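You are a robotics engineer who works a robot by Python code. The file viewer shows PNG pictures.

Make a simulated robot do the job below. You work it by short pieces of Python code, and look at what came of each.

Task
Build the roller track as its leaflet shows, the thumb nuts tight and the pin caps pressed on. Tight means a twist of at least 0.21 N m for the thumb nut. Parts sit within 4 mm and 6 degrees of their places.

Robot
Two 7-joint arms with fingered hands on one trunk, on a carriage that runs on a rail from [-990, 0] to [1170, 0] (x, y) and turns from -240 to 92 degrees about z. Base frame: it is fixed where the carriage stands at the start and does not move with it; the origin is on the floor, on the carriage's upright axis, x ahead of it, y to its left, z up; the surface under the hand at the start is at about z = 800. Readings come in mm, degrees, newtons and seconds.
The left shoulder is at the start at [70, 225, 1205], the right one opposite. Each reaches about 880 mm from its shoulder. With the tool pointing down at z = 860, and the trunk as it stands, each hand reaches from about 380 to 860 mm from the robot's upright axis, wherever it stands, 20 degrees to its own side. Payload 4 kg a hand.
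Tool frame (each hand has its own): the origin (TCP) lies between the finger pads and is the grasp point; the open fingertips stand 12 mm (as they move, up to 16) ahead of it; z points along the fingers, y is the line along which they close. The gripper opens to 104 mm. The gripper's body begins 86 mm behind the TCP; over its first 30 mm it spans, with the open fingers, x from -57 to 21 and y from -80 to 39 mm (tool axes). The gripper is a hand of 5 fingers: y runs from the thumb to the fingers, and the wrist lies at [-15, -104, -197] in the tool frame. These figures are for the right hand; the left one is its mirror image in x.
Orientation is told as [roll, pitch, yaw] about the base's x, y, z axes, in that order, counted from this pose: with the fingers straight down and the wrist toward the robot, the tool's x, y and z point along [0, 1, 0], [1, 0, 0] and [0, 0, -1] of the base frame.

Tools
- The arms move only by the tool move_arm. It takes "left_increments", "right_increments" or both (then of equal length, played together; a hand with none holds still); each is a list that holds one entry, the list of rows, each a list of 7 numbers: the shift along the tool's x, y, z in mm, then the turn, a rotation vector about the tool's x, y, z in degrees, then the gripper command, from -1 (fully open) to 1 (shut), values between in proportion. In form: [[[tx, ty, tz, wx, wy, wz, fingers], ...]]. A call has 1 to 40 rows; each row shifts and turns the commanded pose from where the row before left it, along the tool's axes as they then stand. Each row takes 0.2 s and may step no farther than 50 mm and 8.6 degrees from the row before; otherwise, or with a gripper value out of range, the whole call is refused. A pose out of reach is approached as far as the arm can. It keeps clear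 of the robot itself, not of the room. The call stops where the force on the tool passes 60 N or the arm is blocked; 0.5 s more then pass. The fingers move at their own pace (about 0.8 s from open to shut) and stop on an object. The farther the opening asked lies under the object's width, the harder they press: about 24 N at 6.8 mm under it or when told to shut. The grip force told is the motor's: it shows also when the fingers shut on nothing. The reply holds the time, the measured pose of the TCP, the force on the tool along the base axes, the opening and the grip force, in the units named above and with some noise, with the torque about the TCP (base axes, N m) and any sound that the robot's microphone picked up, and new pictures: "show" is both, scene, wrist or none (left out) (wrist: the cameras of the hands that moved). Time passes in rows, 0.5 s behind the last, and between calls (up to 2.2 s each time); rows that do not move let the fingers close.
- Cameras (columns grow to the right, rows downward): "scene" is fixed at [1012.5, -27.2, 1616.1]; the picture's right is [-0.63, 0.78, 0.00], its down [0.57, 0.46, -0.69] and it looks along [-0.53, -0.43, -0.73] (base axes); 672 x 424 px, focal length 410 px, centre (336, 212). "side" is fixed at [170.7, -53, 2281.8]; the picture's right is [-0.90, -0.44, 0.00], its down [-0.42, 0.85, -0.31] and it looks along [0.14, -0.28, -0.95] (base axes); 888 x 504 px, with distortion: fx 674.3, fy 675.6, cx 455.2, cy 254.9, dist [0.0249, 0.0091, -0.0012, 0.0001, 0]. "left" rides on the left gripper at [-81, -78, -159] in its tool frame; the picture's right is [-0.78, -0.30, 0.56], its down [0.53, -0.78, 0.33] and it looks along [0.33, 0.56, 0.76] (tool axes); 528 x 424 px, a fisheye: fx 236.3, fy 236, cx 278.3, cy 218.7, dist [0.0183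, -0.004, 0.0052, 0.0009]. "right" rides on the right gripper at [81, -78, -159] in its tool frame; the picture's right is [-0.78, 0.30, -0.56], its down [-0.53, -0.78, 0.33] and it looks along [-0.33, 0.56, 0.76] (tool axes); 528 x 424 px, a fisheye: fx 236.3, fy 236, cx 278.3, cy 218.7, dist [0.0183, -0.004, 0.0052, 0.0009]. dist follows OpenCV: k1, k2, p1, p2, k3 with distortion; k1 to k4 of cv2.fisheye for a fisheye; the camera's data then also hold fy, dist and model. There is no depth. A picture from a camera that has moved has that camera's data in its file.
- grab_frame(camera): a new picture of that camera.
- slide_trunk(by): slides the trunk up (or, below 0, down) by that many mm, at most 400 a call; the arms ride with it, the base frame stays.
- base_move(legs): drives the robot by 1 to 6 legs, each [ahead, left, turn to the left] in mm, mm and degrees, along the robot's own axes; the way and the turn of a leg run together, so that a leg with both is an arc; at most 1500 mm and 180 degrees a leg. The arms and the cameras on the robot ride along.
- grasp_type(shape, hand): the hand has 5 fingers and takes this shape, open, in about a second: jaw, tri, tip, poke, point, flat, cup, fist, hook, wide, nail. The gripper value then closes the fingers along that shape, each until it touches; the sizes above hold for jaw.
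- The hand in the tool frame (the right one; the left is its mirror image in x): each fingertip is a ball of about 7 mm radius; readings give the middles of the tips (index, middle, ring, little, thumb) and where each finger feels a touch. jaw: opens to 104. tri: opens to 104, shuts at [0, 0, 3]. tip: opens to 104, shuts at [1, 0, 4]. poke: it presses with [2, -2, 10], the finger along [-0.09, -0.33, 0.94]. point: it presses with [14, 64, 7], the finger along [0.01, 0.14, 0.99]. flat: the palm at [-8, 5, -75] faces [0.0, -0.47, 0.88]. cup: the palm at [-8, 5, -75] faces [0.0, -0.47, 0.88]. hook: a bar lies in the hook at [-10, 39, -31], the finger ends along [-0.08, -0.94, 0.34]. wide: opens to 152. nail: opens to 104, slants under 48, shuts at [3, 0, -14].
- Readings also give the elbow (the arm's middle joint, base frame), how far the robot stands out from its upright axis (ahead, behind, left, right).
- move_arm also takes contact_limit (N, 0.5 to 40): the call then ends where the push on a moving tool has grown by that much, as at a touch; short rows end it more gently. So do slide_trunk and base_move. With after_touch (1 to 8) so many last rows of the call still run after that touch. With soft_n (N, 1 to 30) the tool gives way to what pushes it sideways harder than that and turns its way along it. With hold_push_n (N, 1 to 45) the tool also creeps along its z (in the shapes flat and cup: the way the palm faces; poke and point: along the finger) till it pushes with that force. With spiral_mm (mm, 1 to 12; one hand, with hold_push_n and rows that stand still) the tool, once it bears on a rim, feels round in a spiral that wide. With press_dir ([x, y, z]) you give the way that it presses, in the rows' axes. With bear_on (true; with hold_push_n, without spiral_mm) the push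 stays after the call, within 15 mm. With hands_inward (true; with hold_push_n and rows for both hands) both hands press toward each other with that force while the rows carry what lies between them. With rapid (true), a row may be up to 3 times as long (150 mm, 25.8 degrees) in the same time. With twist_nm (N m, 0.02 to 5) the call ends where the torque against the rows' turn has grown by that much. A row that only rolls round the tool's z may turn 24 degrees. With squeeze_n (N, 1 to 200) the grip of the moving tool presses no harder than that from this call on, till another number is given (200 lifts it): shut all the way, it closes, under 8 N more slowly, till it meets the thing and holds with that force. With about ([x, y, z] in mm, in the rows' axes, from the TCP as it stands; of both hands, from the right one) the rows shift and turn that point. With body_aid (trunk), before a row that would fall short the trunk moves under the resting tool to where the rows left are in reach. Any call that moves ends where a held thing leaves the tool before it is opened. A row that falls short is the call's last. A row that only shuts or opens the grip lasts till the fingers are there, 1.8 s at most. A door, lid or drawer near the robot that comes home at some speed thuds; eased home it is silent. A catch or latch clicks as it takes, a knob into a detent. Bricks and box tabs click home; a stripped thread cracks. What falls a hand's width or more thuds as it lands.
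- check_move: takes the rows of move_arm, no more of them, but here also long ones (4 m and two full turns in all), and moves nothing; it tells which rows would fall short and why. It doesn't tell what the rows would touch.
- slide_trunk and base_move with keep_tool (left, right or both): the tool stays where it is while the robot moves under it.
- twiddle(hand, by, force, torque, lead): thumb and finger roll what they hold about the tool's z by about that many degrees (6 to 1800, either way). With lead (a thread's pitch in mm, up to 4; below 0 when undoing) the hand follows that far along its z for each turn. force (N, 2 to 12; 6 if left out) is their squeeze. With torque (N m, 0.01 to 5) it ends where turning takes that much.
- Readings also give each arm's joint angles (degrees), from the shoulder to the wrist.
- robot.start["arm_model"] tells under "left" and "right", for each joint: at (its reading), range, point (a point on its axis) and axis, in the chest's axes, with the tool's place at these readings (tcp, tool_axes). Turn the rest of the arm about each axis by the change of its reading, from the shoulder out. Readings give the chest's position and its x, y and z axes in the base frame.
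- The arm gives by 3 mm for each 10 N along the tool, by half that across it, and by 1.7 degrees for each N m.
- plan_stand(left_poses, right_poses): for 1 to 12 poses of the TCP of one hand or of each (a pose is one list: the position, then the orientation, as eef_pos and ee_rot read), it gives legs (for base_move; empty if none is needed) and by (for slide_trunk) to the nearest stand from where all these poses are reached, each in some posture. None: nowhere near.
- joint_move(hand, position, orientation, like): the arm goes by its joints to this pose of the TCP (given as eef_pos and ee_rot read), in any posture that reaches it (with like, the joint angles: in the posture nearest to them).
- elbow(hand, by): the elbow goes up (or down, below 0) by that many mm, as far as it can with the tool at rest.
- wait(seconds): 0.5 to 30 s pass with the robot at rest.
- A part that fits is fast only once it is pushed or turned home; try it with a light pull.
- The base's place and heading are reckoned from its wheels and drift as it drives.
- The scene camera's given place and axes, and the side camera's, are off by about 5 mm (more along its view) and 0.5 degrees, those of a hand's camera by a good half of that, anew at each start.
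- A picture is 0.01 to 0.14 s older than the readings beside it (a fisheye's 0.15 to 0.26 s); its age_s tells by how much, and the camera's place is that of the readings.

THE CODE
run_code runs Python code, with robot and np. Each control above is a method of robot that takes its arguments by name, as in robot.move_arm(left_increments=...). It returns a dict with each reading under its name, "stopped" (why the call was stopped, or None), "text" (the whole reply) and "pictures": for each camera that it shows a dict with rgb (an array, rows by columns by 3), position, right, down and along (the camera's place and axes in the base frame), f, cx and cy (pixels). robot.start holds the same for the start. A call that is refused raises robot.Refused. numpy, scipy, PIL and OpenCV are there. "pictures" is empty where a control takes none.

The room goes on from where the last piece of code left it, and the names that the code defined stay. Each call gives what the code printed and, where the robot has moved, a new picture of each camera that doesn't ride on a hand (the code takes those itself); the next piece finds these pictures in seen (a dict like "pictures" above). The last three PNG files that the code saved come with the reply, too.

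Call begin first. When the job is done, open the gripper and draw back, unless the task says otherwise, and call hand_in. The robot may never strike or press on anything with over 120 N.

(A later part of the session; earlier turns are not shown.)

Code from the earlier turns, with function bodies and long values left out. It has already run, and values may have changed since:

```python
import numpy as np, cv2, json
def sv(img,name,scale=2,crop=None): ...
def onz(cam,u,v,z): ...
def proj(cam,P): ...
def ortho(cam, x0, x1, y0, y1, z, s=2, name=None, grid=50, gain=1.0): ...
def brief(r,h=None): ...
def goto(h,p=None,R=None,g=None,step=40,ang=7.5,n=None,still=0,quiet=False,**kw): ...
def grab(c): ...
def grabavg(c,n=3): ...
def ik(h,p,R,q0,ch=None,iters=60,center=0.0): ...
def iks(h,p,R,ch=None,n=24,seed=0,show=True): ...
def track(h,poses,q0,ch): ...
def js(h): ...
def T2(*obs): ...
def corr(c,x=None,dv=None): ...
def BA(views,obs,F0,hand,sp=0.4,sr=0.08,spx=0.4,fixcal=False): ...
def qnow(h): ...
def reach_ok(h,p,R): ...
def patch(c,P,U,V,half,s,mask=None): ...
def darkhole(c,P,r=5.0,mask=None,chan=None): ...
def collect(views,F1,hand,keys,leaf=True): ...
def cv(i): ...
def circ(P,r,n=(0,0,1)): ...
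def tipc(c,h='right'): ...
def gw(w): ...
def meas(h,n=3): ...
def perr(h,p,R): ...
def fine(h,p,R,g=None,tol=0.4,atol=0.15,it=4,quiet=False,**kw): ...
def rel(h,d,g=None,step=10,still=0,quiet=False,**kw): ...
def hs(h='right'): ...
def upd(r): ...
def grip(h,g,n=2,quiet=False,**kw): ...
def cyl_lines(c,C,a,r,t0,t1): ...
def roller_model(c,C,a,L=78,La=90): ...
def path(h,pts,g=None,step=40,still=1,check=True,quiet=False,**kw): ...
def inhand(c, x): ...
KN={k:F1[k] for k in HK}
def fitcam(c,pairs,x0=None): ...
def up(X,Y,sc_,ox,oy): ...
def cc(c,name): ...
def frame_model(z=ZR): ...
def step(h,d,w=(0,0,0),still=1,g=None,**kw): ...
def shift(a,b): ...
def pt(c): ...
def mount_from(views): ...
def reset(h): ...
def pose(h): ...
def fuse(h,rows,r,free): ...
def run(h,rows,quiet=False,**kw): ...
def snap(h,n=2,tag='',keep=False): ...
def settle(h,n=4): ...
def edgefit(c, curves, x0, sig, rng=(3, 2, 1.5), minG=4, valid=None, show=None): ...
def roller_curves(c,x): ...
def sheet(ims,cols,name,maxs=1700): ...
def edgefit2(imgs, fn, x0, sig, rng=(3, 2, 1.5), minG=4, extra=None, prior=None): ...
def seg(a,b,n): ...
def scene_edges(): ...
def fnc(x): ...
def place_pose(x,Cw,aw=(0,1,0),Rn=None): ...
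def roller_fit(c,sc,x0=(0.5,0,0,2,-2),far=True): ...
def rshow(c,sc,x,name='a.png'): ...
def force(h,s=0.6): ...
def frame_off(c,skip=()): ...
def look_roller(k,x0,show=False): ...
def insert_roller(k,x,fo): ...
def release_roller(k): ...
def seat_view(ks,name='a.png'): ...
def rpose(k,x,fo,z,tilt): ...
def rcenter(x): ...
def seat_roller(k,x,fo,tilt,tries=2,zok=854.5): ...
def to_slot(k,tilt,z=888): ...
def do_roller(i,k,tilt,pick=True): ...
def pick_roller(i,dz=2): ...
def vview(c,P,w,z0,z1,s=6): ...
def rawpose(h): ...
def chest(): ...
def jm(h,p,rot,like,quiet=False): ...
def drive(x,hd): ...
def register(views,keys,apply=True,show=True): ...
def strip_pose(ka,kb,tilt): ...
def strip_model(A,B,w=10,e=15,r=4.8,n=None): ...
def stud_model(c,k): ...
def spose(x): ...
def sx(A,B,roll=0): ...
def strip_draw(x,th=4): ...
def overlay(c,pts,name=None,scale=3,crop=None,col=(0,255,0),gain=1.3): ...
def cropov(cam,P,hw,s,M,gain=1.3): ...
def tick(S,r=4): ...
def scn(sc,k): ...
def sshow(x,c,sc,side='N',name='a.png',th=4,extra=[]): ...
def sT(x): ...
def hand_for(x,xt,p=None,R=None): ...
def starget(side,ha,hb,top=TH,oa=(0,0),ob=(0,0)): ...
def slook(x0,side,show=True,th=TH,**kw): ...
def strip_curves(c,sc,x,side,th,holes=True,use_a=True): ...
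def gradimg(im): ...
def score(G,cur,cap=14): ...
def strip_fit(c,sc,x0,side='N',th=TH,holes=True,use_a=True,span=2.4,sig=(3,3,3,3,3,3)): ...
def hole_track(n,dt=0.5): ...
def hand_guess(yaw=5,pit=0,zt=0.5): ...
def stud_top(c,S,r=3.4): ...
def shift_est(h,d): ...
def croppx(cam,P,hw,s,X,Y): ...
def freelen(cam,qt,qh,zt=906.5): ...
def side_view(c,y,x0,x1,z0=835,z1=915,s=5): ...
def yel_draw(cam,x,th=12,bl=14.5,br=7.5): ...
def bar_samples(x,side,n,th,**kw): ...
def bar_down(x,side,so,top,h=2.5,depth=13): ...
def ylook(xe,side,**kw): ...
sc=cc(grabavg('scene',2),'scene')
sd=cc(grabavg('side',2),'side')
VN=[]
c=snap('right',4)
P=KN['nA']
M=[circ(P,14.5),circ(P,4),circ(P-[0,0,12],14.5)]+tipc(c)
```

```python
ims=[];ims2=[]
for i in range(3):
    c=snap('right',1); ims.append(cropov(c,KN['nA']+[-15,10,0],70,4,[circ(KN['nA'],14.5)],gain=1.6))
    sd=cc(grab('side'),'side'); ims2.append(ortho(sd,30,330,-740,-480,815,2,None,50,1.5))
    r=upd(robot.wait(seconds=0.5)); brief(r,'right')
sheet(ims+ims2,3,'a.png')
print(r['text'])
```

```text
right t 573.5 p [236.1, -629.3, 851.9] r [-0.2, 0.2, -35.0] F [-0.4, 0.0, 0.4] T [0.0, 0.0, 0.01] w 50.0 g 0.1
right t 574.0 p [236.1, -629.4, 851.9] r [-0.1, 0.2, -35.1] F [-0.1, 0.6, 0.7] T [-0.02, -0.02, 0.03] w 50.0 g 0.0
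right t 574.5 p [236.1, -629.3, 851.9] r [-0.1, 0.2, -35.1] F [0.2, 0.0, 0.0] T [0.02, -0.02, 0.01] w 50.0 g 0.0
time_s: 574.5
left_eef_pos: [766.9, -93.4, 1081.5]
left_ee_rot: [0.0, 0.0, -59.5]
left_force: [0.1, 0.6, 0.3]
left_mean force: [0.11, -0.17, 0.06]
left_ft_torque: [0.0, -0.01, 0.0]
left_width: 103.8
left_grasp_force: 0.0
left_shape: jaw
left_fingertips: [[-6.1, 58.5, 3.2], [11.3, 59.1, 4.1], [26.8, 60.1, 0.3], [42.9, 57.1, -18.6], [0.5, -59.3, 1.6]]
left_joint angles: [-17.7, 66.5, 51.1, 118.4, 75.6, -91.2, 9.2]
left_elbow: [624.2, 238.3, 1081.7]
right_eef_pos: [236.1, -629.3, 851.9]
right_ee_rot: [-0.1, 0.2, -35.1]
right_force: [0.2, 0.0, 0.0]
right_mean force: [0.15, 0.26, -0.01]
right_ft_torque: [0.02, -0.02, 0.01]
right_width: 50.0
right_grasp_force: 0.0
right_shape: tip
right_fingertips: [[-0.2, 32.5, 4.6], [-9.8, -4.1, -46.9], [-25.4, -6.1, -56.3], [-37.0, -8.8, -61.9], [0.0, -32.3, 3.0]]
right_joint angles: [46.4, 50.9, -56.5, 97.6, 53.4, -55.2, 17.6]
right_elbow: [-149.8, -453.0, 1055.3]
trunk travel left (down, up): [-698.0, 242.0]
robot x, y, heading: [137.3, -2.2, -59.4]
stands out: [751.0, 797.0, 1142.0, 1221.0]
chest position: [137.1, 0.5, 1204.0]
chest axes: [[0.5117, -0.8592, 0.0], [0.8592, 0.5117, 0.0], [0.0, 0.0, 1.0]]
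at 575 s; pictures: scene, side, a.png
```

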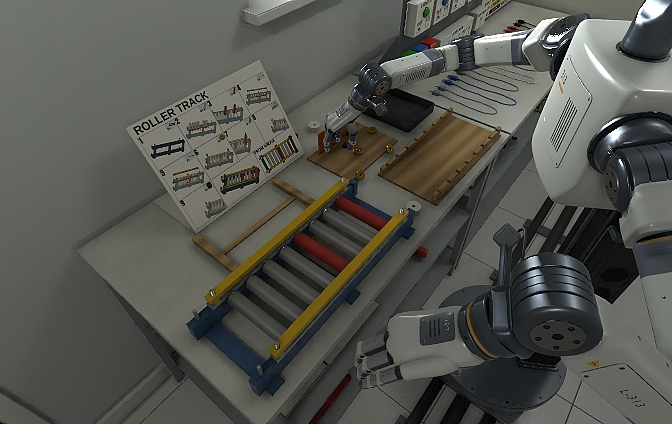

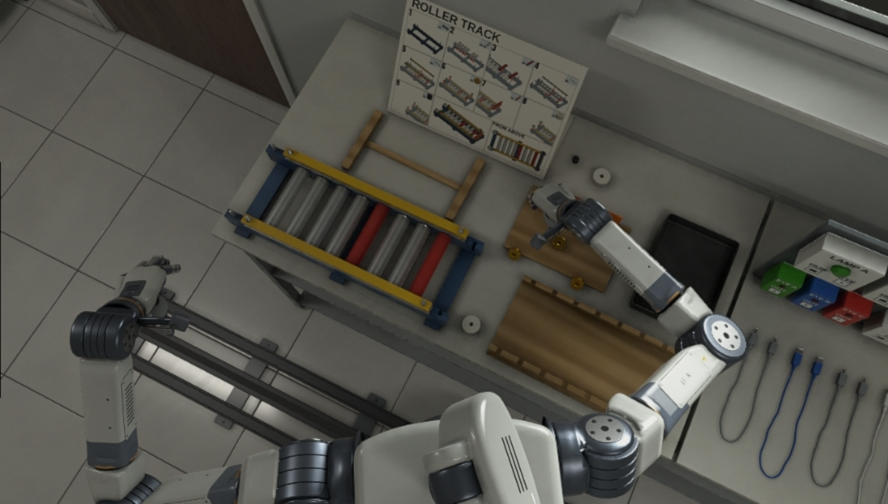

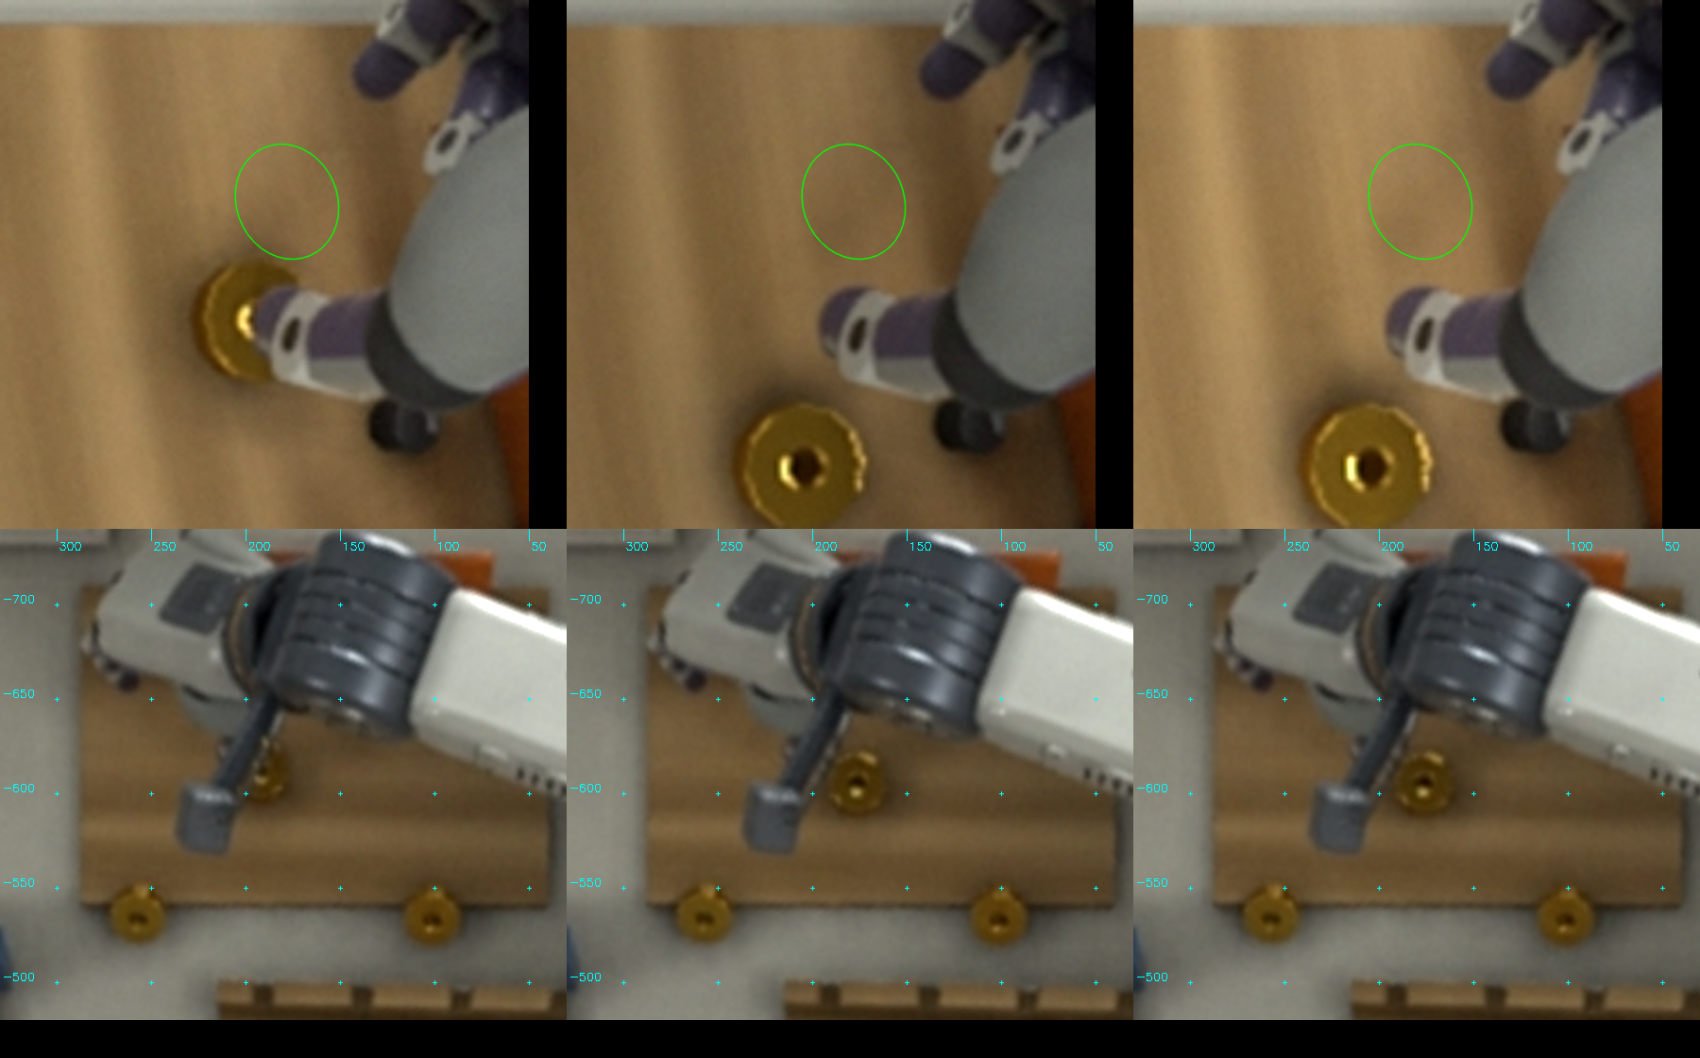

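```python
KN.pop('nA')
def nutpts(c,P,n,r=14.3,h=12.0,rh=4.6,vis=None):
    n=np.array(n,float); n/=np.linalg.norm(n)
    top=circ(P,r,n)[:-1]; bot=circ(P-n*h,r,n)[:-1]; hole=circ(P,rh,n)[:-1:2]
    if vis is None: vis=((bot-(P-n*h))@(c['position']-P)/r/np.linalg.norm(np.cross(c['position']-P,n)))>0.3
    return top,bot,hole,vis
print(onz(c,*proj(c,KN['nB']),821))
r=path('right',[((185,-607,862),(0,0,-35))],step=25,still=2)
r=upd(robot.wait(seconds=1.0))
c=snap('right',2); 
P=np.array([176,-605,821.2])
M=[circ(P,14.5),circ(P,4),circ(P-[0,0,12],14.5)]+tipc(c)
sheet([cropov(c,P,45,9,[],gain=1.6),cropov(c,P,45,9,M,gain=1.6)],2,'a.png')
print(darkhole(c,P,4.5))
```

```text
[  59.06 -631.61  821.  ]
right t 575.8 p [184.1, -607.9, 861.6] r [-0.1, 0.1, -35.1] F [0.1, 1.1, -0.7] T [-0.02, 0.02, 0.0] w 50.0 g 0.1
(array([ 177.58, -603.55,  821.2 ]), np.float32(3.552802))
at 577 s; pictures: scene, side, a.png
```

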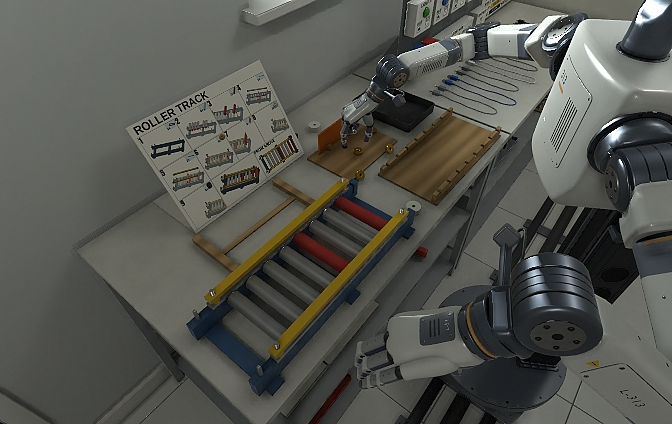

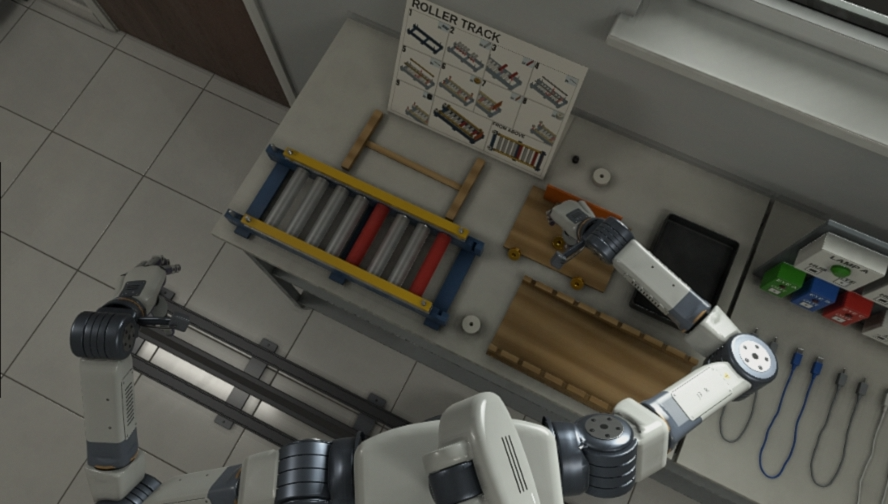

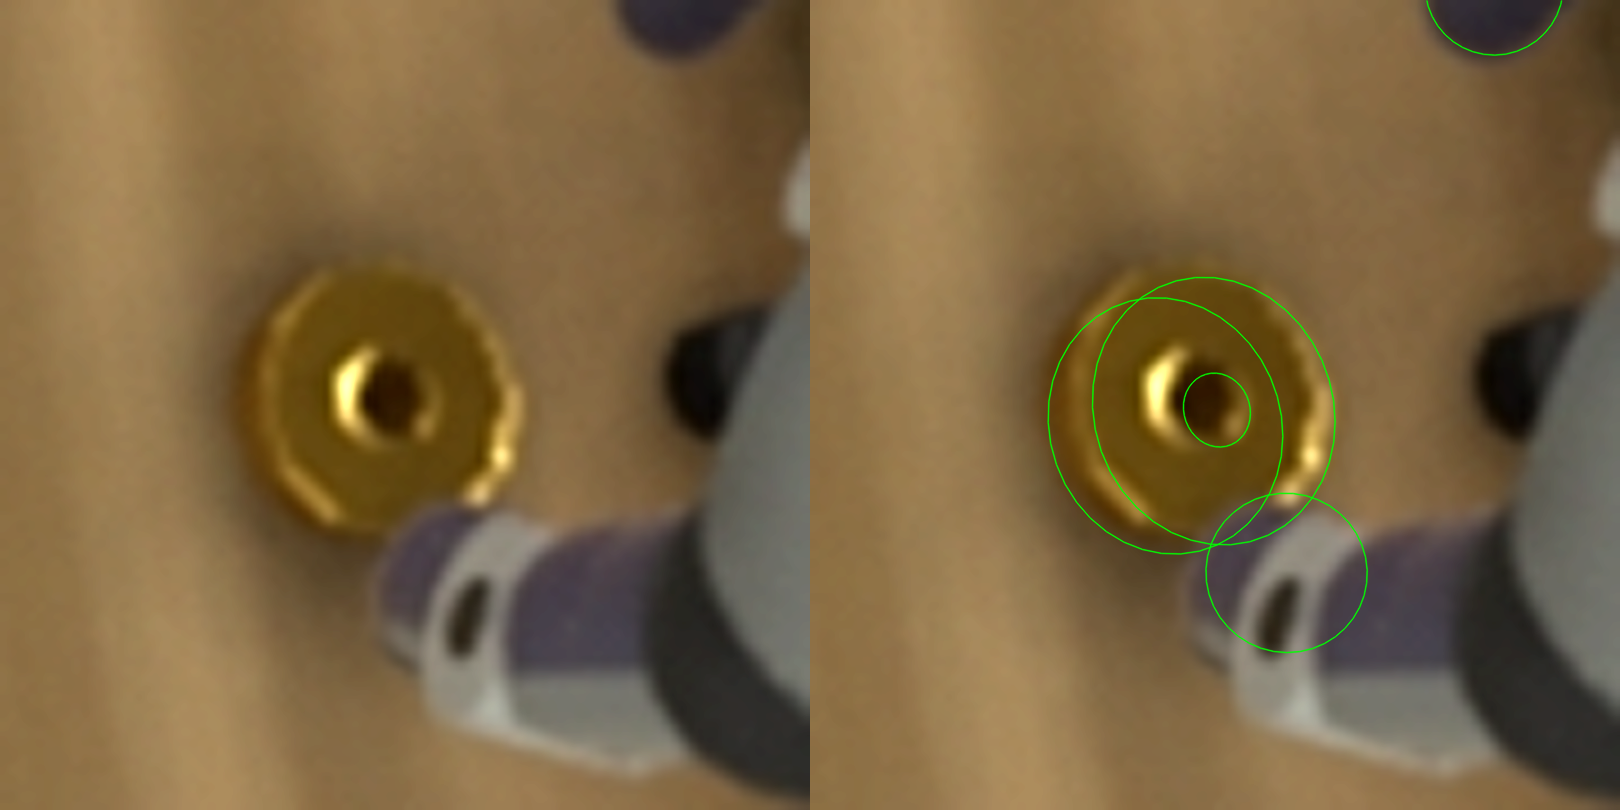

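```python
NV=[c]
for p,yaw in [((150,-590,862),-60),((120,-560,880),0),((215,-575,862),0)]:
    r=path('right',[(p,(0,0,yaw))],step=25,still=3)
    if r is None: break
    NV.append(snap('right',3))
NUT={'A':np.array([177.6,-603.5,821.2]),'B':KN['nB'].copy(),'C':np.array([257.8,-534,815.]),'D':np.array([101.9,-533,815.])}
sheet([cropov(v,NUT[k],28,7,[],gain=1.7) for k in 'ACDB' for v in NV],4,'a.png')
```

```text
right t 578.2 p [152.0, -591.9, 862.8] r [0.1, -0.3, -59.9] F [0.9, -0.1, -0.4] T [0.04, 0.05, -0.01] w 50.0 g 0.0
right t 580.5 p [119.5, -560.9, 881.6] r [0.2, -0.3, 0.2] F [-0.3, 0.1, 0.2] T [-0.01, -0.02, 0.0] w 49.9 g 0.0
right t 582.2 p [216.1, -576.2, 860.1] r [-0.1, -0.1, 0.2] F [0.2, 0.0, -0.2] T [0.02, 0.01, 0.02] w 49.9 g 0.2
at 582 s; pictures: scene, side, a.png
```

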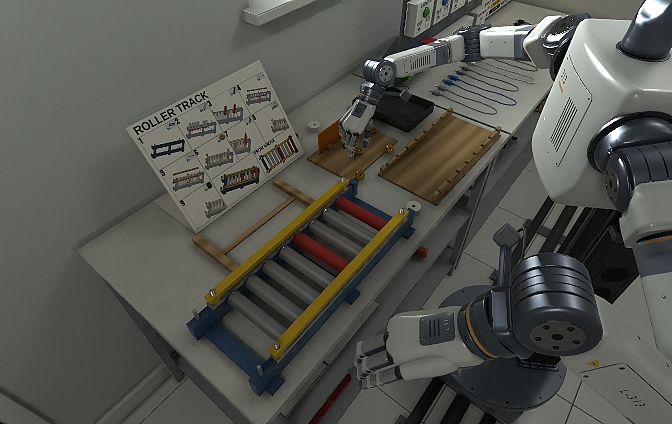

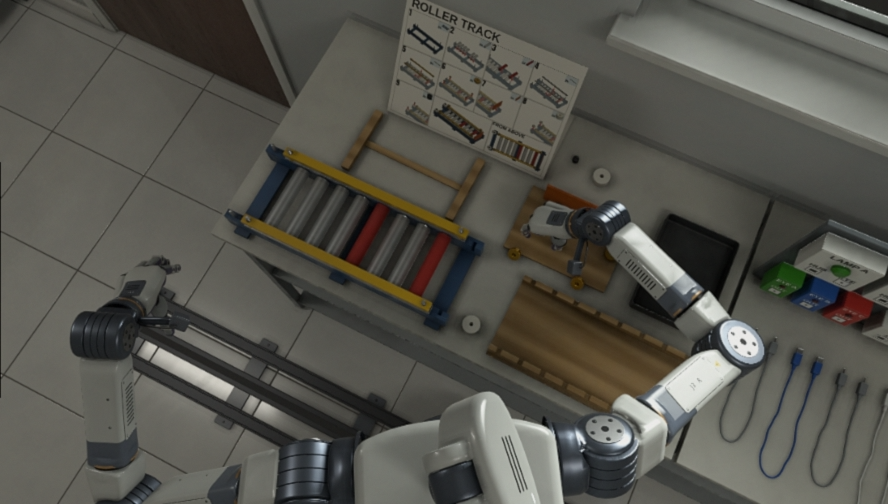

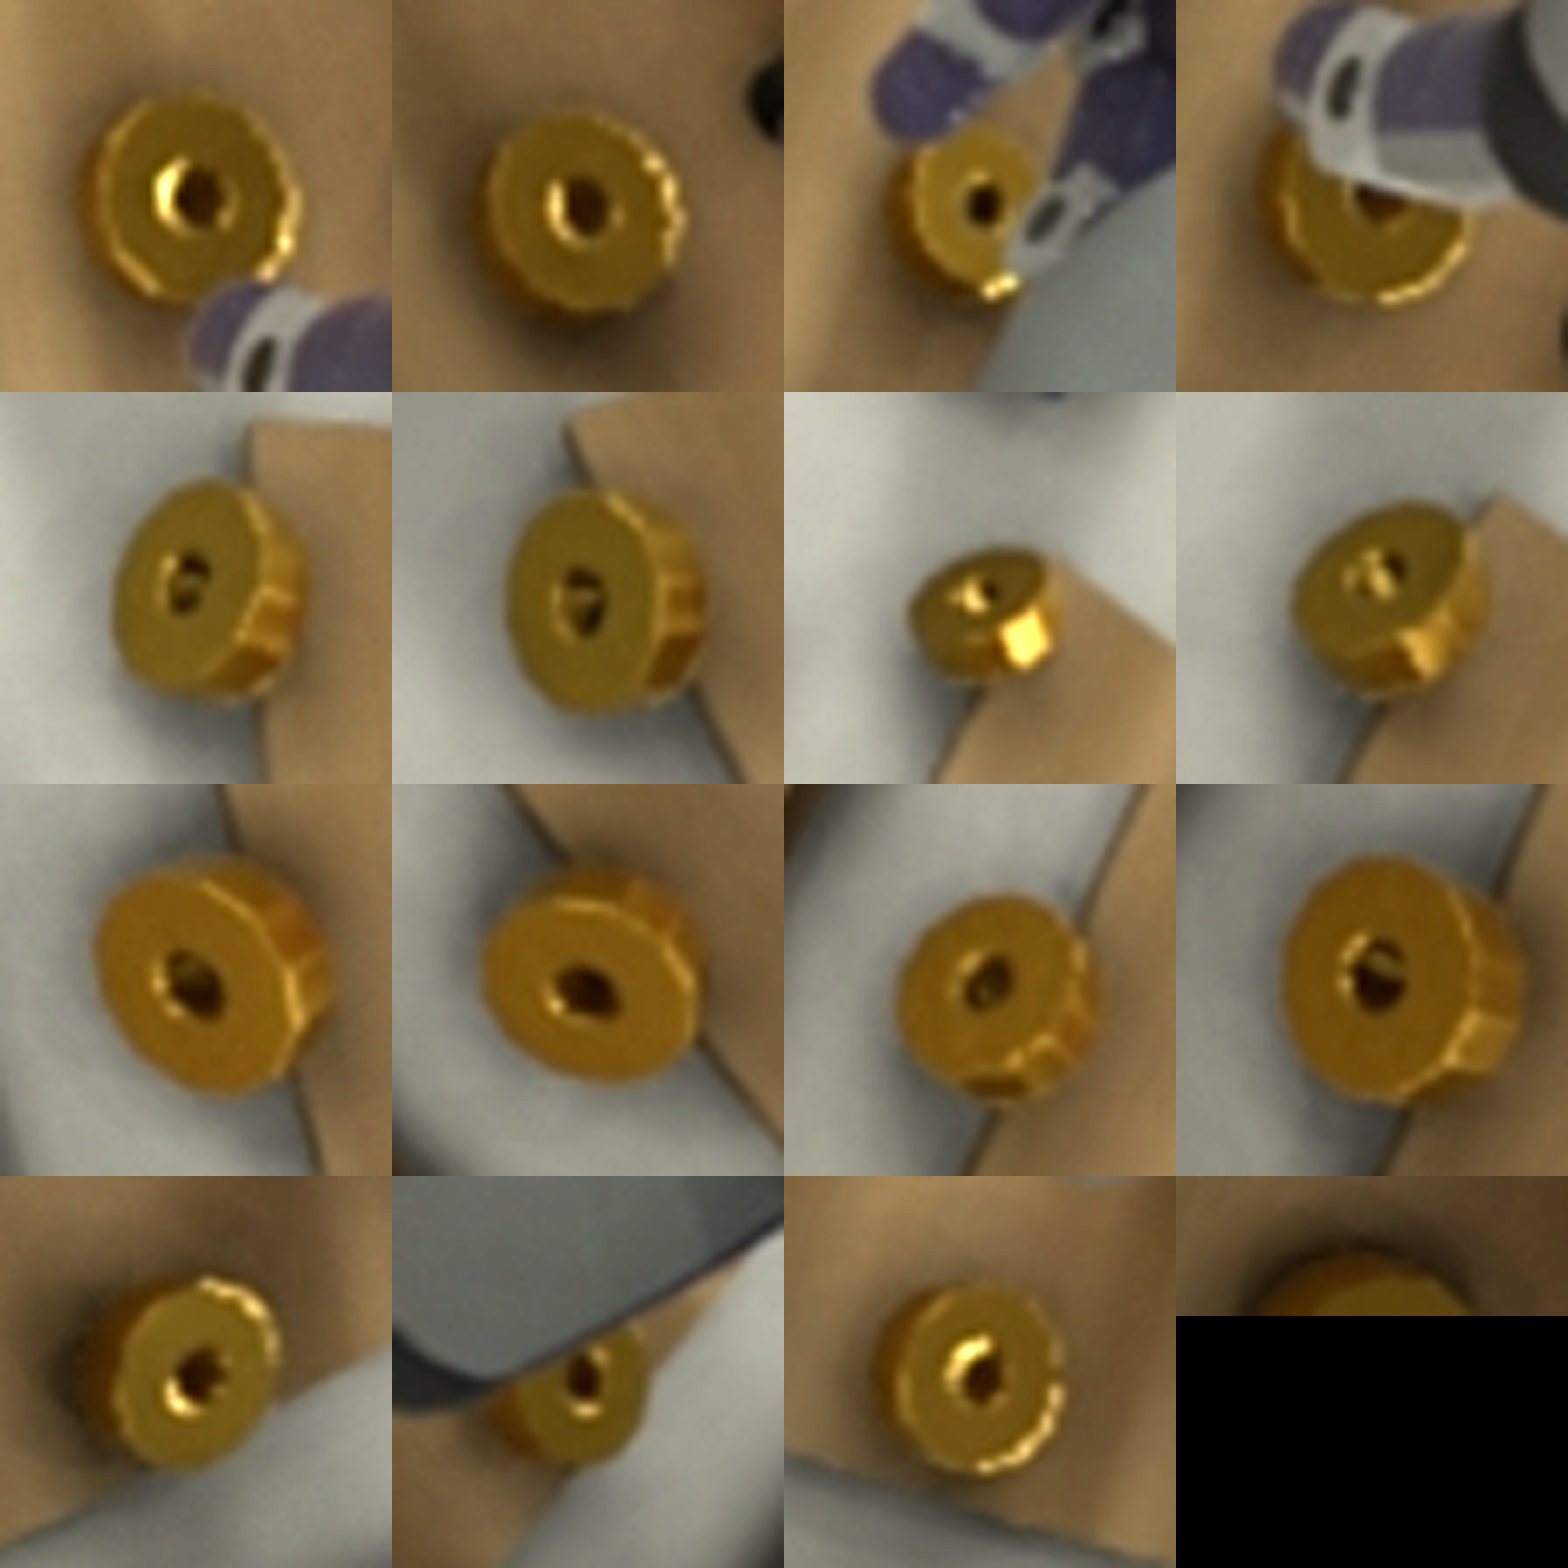

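```python
def brass(c):
    a=c['rgb'].astype(np.float32); g=np.clip((a[...,0]+a[...,1])/2-a[...,2]*1.0,0,255)/((a[...,0]+a[...,1])/2+12)
    return np.repeat((g*200)[...,None],3,2).astype(np.float32)
def nvec(a,b): n=np.array([a,b,1.0]); return n/np.linalg.norm(n)
def silh(c,P,n,r,h,N=18,e=None):
    # top centre P, axis n; silhouettes as two arcs
    d=c['position']-P; d=d-n*(d@n); e1=d/np.linalg.norm(d); e2=np.cross(n,e1)
    t=np.radians(np.linspace(-85,85,N))[:,None]
    far=P+r*(-np.cos(t)*e1+np.sin(t)*e2); near=P-n*h+r*(np.cos(t)*e1+np.sin(t)*e2)
    return [far,near]
def fingermask(c):
    return None
def fitdisc(views,P0,ab=(0,0),r=14.8,h=10.5,sig=(3,3,3,0.3,0.3,1,2),img=brass,minG=15,rng=(4,2.5,1.5),sel=None):
    def fn(x):
        out=[]
        for i,v in enumerate(views):
            for j,k in enumerate(silh(v,x[:3],nvec(x[3],x[4]),x[5],x[6])):
                q=proj(v,k)
                if sel is not None: q=q[sel[i][j]]
                if len(q)>2: out.append((i,q))
        return out
    x,info=edgefit2([img(v) for v in views],fn,[*P0,*ab,r,h],sig,rng=rng,minG=minG)
    return x,info
def discm(v,x): n=nvec(x[3],x[4]); return silh(v,x[:3],n,x[5],x[6])+[circ(x[:3],4,n)]
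res={}; ims=[]
for k,vs,ab in [('A',[0,1],(0,0)),('C',[0,1,2,3],(0,0.4)),('D',[0,1,2,3],(0,0.4)),('B',[0,2],(0,0))]:
    P0=NUT[k]+([0,1.5,1] if k in 'CD' else 0)
    x,info=fitdisc([NV[i] for i in vs],P0,ab,sig=(3,3,3,0.3,0.3,1,2) if k in 'CD' else (3,3,1,0.001,0.001,1,2)); res[k]=x; print(k,x,np.degrees(np.arctan(x[3:5])),info)
    ims+=[cropov(v,NUT[k],28,7,discm(v,x),gain=1.7) for v in NV]
sheet(ims,4,'a.png')
```

```text
A [ 177.34 -601.84  820.71   -0.     -0.     14.46    4.98] [-0. -0.] {'n': [(33, 36), (29, 36)], 'med': 0.4, 'sd': array([0.13, 0.64, 1.22, 0.  , 0.  , 0.19, 1.04])}
C [ 259.15 -534.92  813.92    0.01    0.78   14.28    5.64] [ 0.74 37.91] {'n': [(36, 36), (19, 36), (20, 36), (28, 36)], 'med': 0.35, 'sd': array([0.4 , 0.6 , 0.65, 0.07, 0.08, 0.23, 1.82])}
D [ 102.09 -536.18  811.45   -0.05    0.44   15.25   -2.67] [-2.71 23.65] {'n': [(33, 36), (30, 36), (34, 36), (32, 36)], 'med': 0.44, 'sd': array([0.08, 0.19, 0.51, 0.02, 0.02, 0.11, 1.02])}
B [  59.32 -631.5   820.77    0.     -0.     13.99    9.86] [ 0. -0.] {'n': [(36, 36), (36, 36)], 'med': 0.24, 'sd': array([0.09, 0.22, 0.33, 0.  , 0.  , 0.14, 0.6 ])}
at 582 s; pictures: a.png
```

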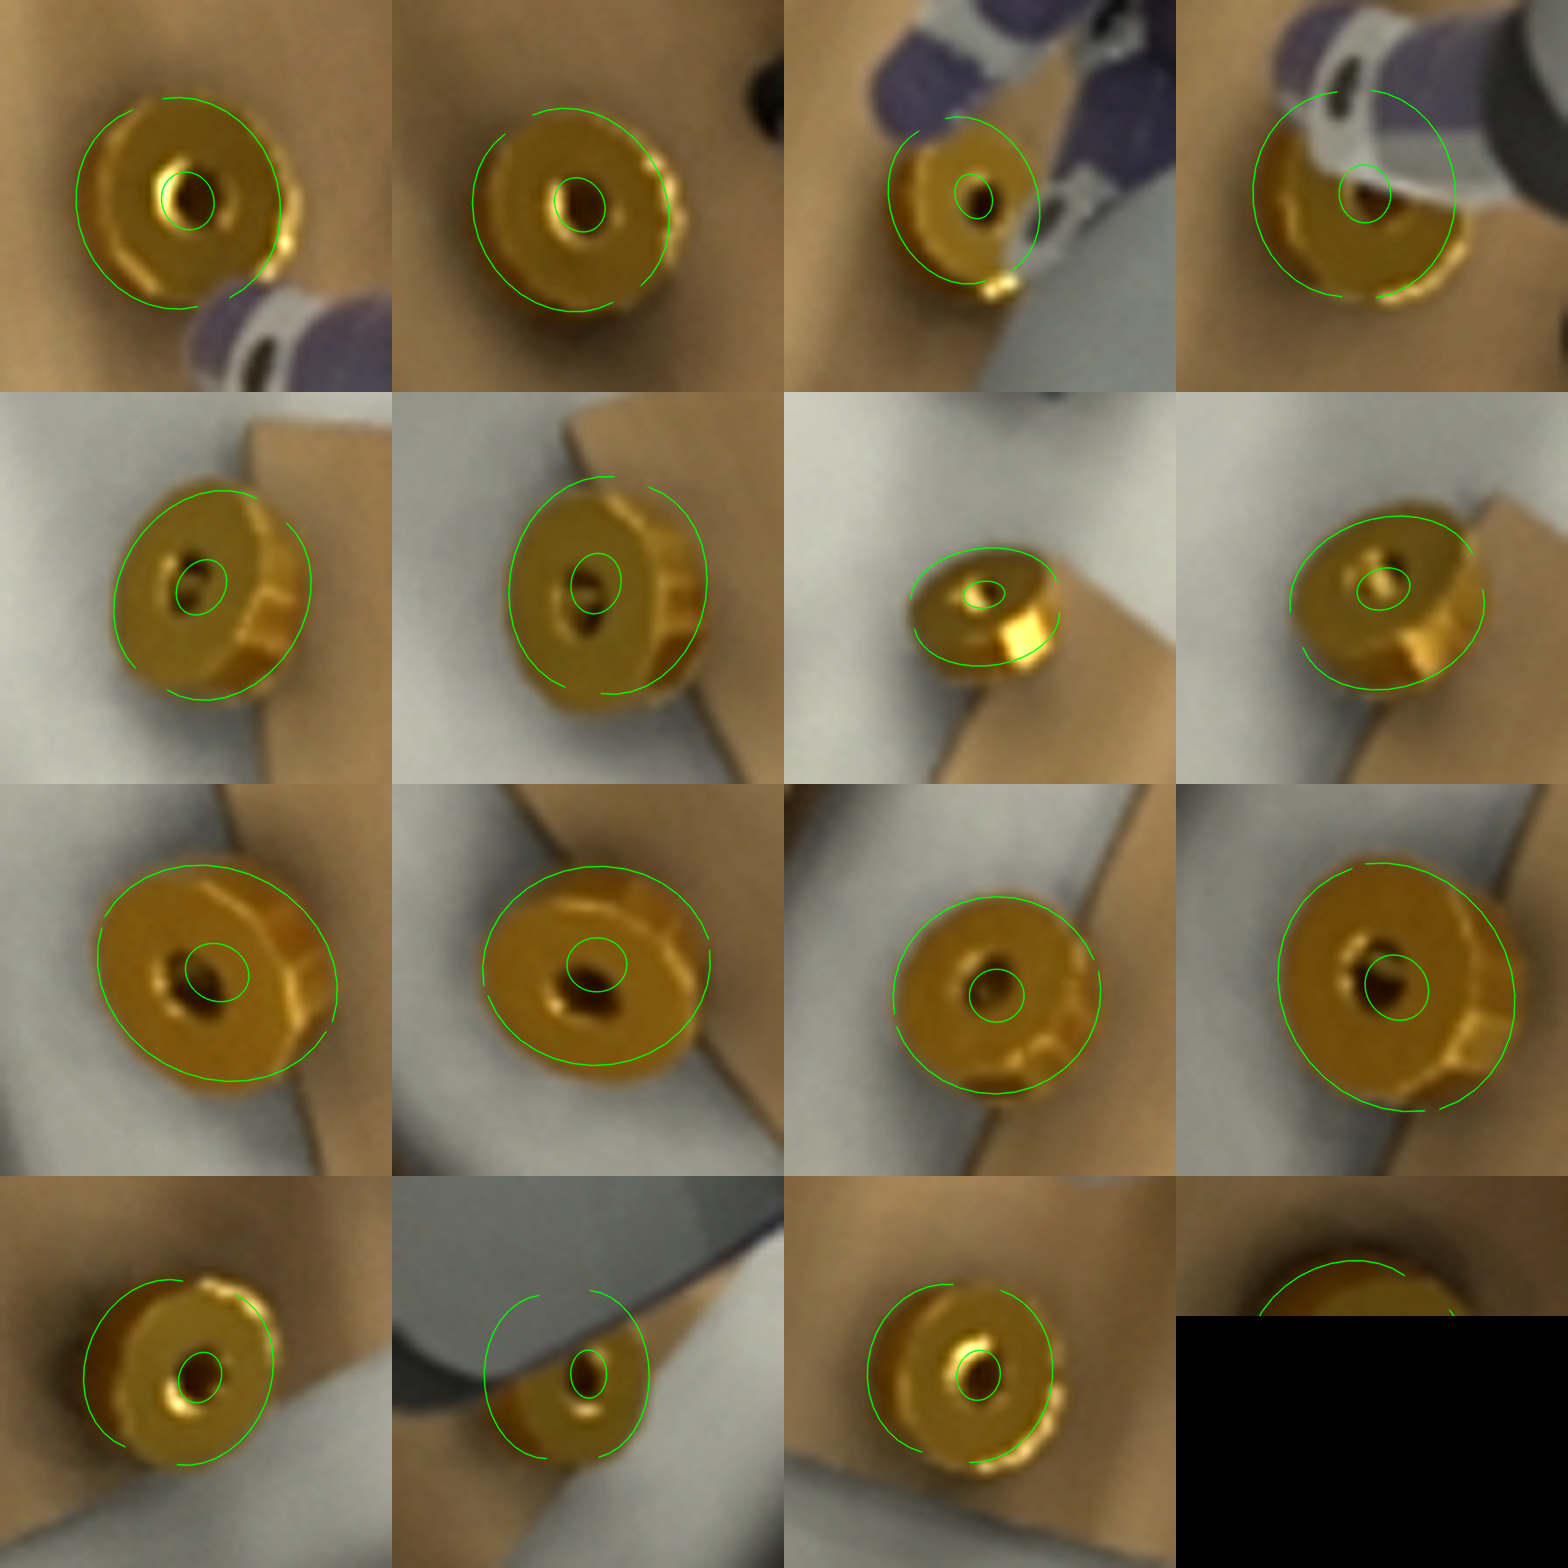

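```python
def nutc(c,P0,n=(0,0,1),r=14.7,h=10.5,show=None):
    # centre in the plane of the top face, from silhouettes, finger pixels left out
    n=np.array(n,float); n/=np.linalg.norm(n); e1=np.cross([0,1,0],n); e1/=np.linalg.norm(e1); e2=np.cross(n,e1); P0=np.array(P0,float)
    B=brass(c); a=c['rgb'].astype(np.float32); lum=cv2.GaussianBlur(a.mean(2),(0,0),0.7)
    # highlights on the chamfer count as brass
    hl=(a[...,0]>1.25*np.median(a[...,0][B[...,0]>130]))&(a[...,0]-a[...,2]>55) if False else None
    def fn(x): return [(0,proj(c,k)) for k in silh(c,P0+x[0]*e1+x[1]*e2,n,x[2],h,24)]
    G=[gradimg(B)]; best=max(((score(G,fn([a_,b_,r]),60),a_,b_) for a_ in np.arange(-4,4.1,0.5) for b_ in np.arange(-4,4.1,0.5)))
    x,info=edgefit2([B],fn,[best[1],best[2],r],[3,3,0.15],rng=(2,1.5),minG=15)
    P=P0+x[0]*e1+x[1]*e2
    if show: 
        M=silh(c,P,n,x[2],h)+[circ(P,5.6,n),circ(P,r-1,n)]+tipc(c)
        sheet([cropov(c,P,45,9,[],gain=1.6),cropov(c,P,45,9,M,gain=1.6)],2,show)
    return P,info
r=path('right',[((177.5,-603,862),(0,0,-35)),((177.5,-603,838),(0,0,-35))],step=20,still=3)
c=snap('right',3); P,info=nutc(c,[177.5,-603,821],show='a.png'); print(P,info,pose('right')[0])
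```

```text
right t 584.3 p [178.6, -604.2, 839.0] r [0.1, 0.2, -35.2] F [-0.5, -0.7, -1.0] T [-0.01, -0.02, 0.0] w 49.9 g 0.0
[ 178.01 -604.16  821.  ] {'n': [(48, 48)], 'med': 0.22, 'sd': array([0.09, 0.1 , 0.07])} [ 178.13 -603.19  838.26]
at 584 s; pictures: scene, side, a.png
```

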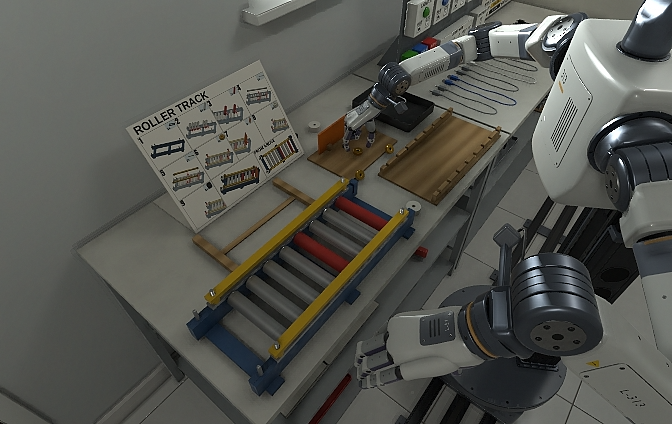

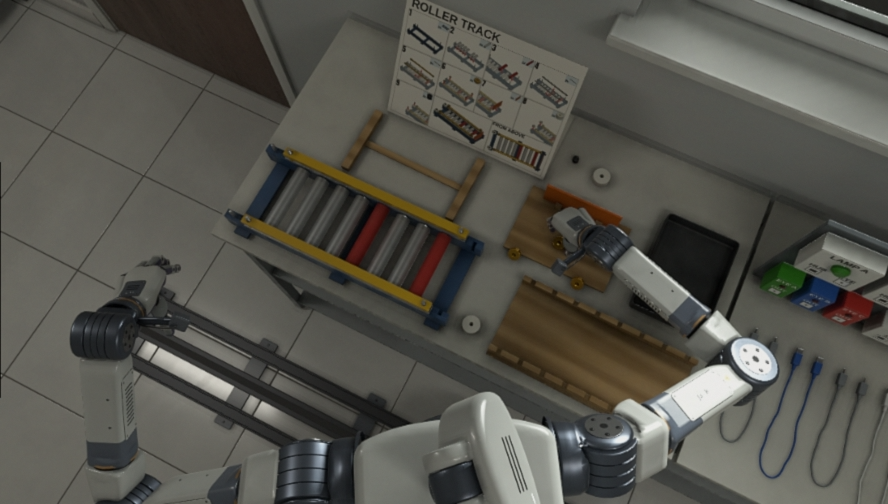

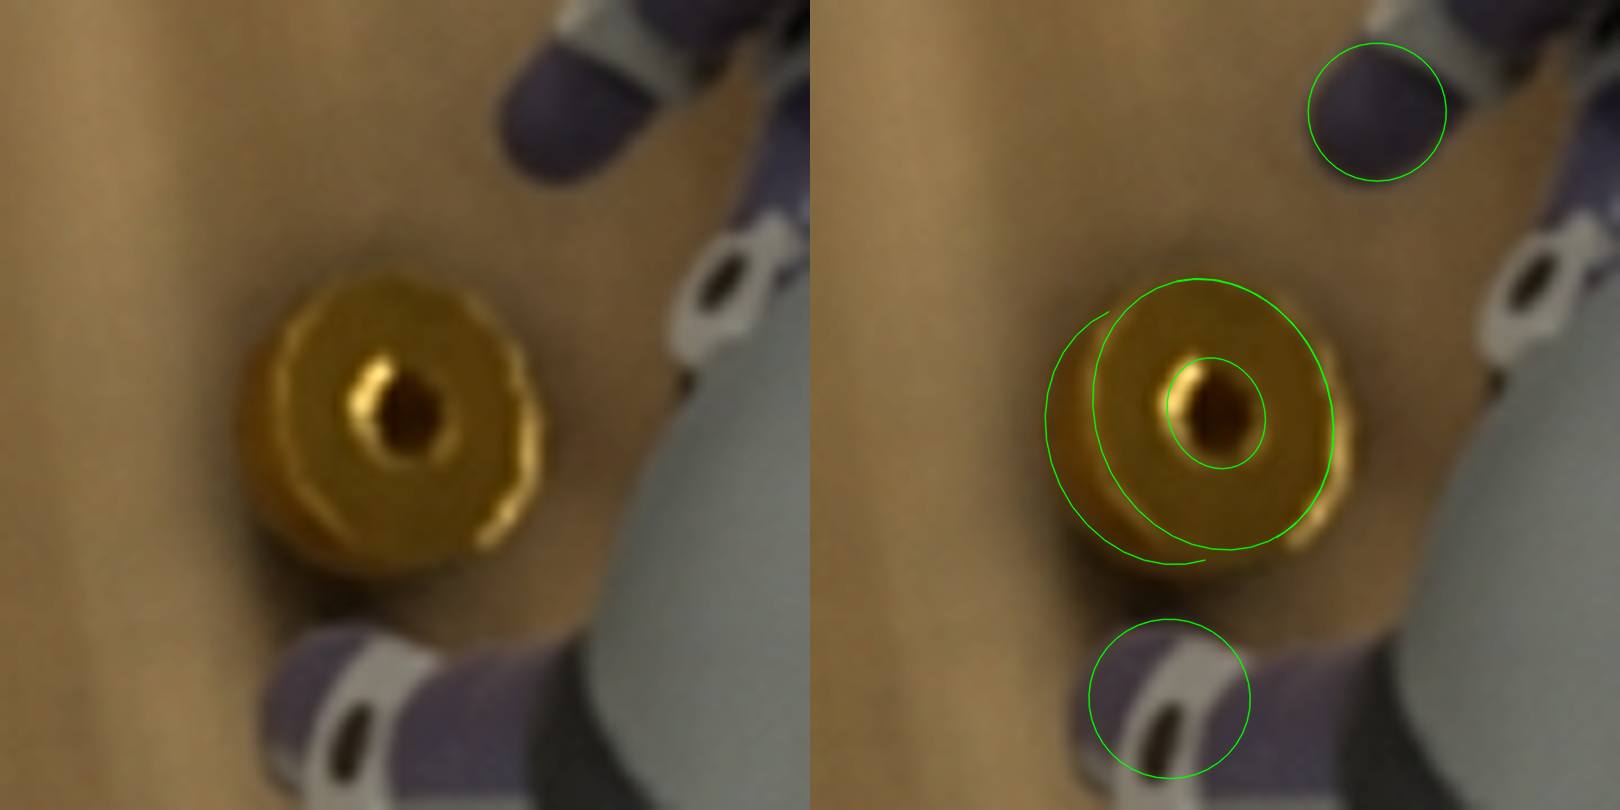

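```python
goto('right',(177.4,-605.0,828),step=10,still=1,quiet=True)
r=rel('right',(0,0,-12),step=1.5,contact_limit=2.5); hs(); print(pose('right')[0],rawpose('right')[0])
c=snap('right',3); P,info=nutc(c,[177.5,-604,821],show='a.png'); print(P,info,pose('right')[0])
```

```text
right t 587.5 p [176.3, -605.8, 819.1] r [0.1, 0.1, -35.2] F [0.1, 0.3, 1.0] T [-0.01, -0.04, -0.01] w 50.0 g 0.1
  STOPPED: stopped in row 8 (right hand): the force on the tool changed by as much as was asked; the commanded pose now lies on the row's line, as far along as the tool got
  tips [[-0.2, 32.5, 4.6], [-9.8, -4.1, -46.9], [-25.4, -6.1, -56.3], [-37.0, -8.8, -61.9], [0.0, -32.3, 3.0]] touch [[3.3, 35.7, 12.3], None, None, None, None]
[ 176.45 -604.98  818.63] [ 176.45 -604.98  818.63]
[ 176.25 -605.21  821.  ] {'n': [(39, 48)], 'med': 0.21, 'sd': array([0.13, 0.1 , 0.08])} [ 176.45 -604.98  818.63]
at 588 s; pictures: scene, side, a.png
```

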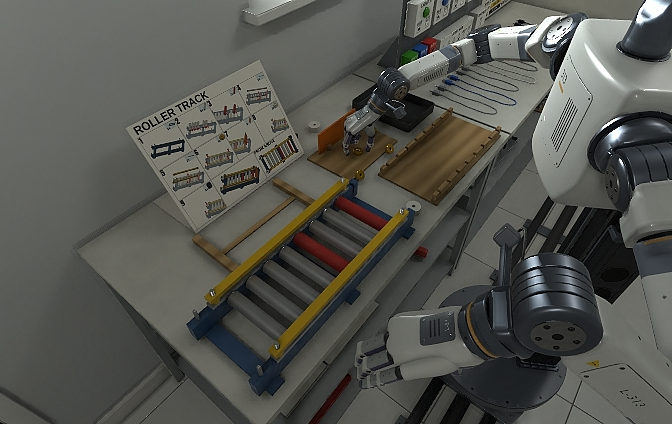

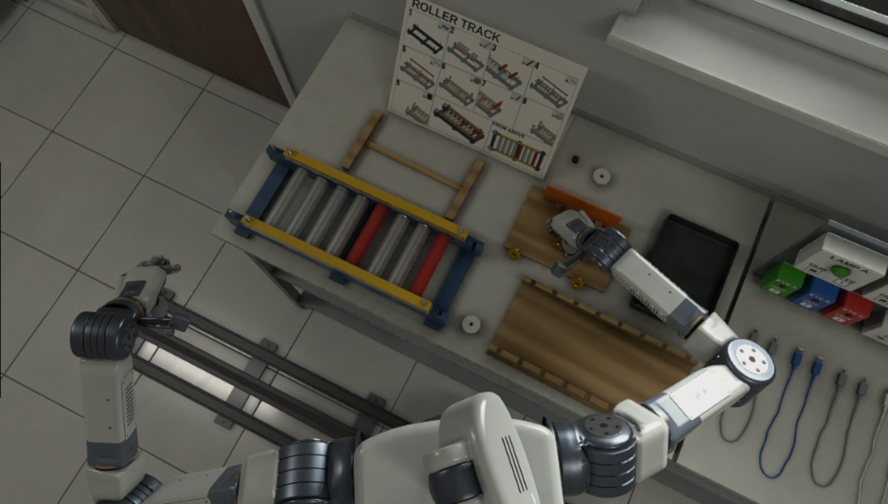

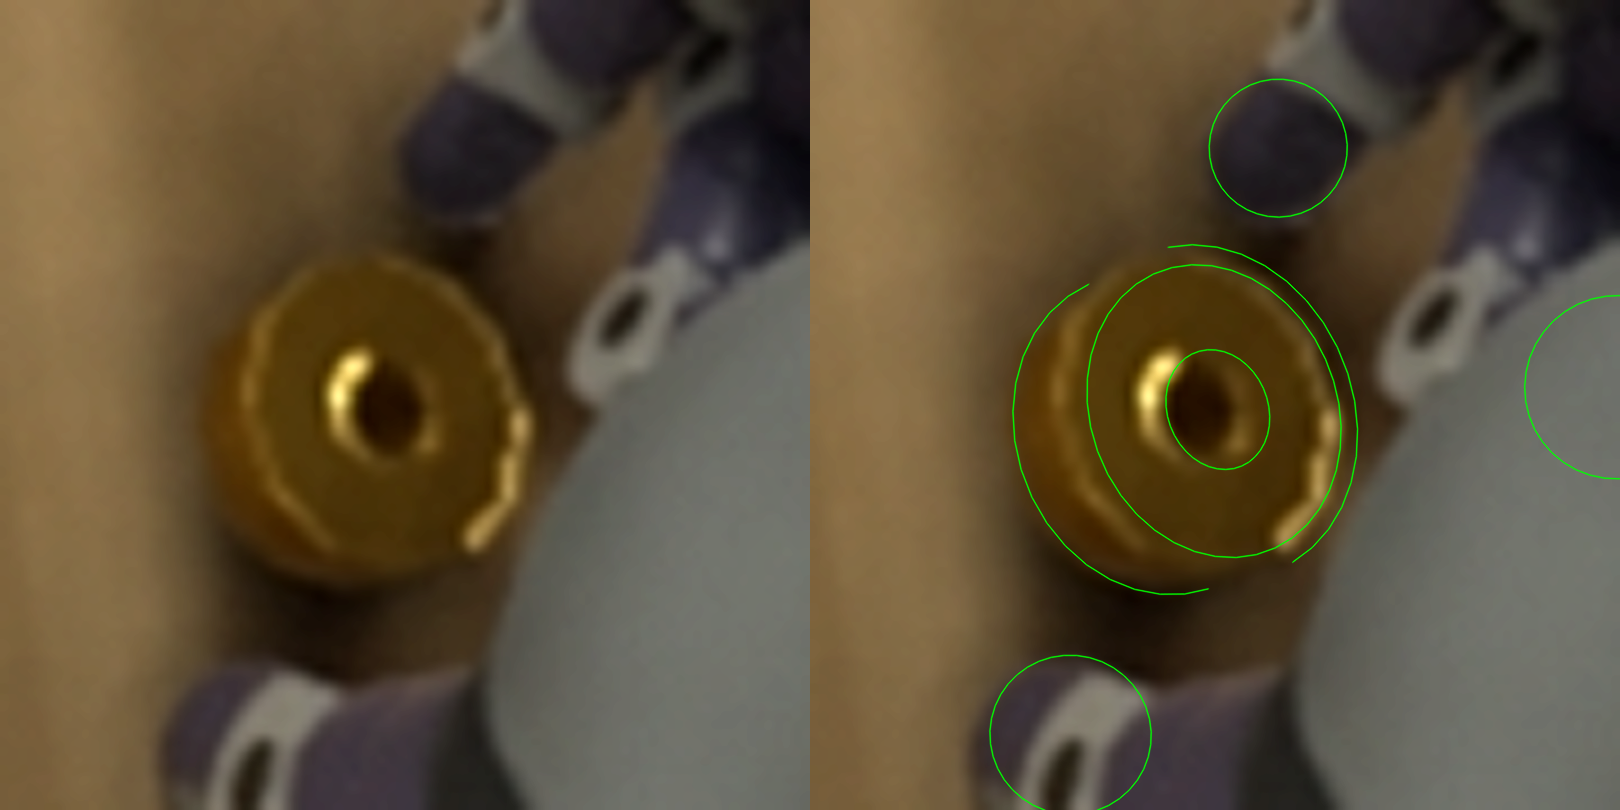

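```python
cA=c; zb=pose('right')[0][2]
p0,R0=pose('right'); ty=R0[:,1]
rel('right',(0,0,22),quiet=True)
rel('right',-ty*23.5,step=15,still=1,quiet=True)
r=rel('right',(0,0,-18),step=1.5,contact_limit=2.0); hs(); print(pose('right')[0]); zt=pose('right')[0][2]
print('nut height',zt-zb)
c=snap('right',2); sv(c['rgb'],'a.png',5,(190,170,340,320))
rel('right',(0,0,8),quiet=True)
```

```text
right t 592.3 p [152.9, -606.1, 824.5] r [0.1, 0.2, -35.2] F [-0.5, 0.9, -0.3] T [-0.01, -0.04, 0.0] w 49.7 g 0.1
  tips [[-0.2, 32.5, 4.6], [-9.8, -4.1, -46.9], [-25.4, -6.1, -56.3], [-37.0, -8.8, -61.9], [0.0, -32.3, 3.0]] touch None
[ 153.2  -605.42  824.67]
nut height 6.044895011092194
at 593 s; pictures: scene, side, a.png
```

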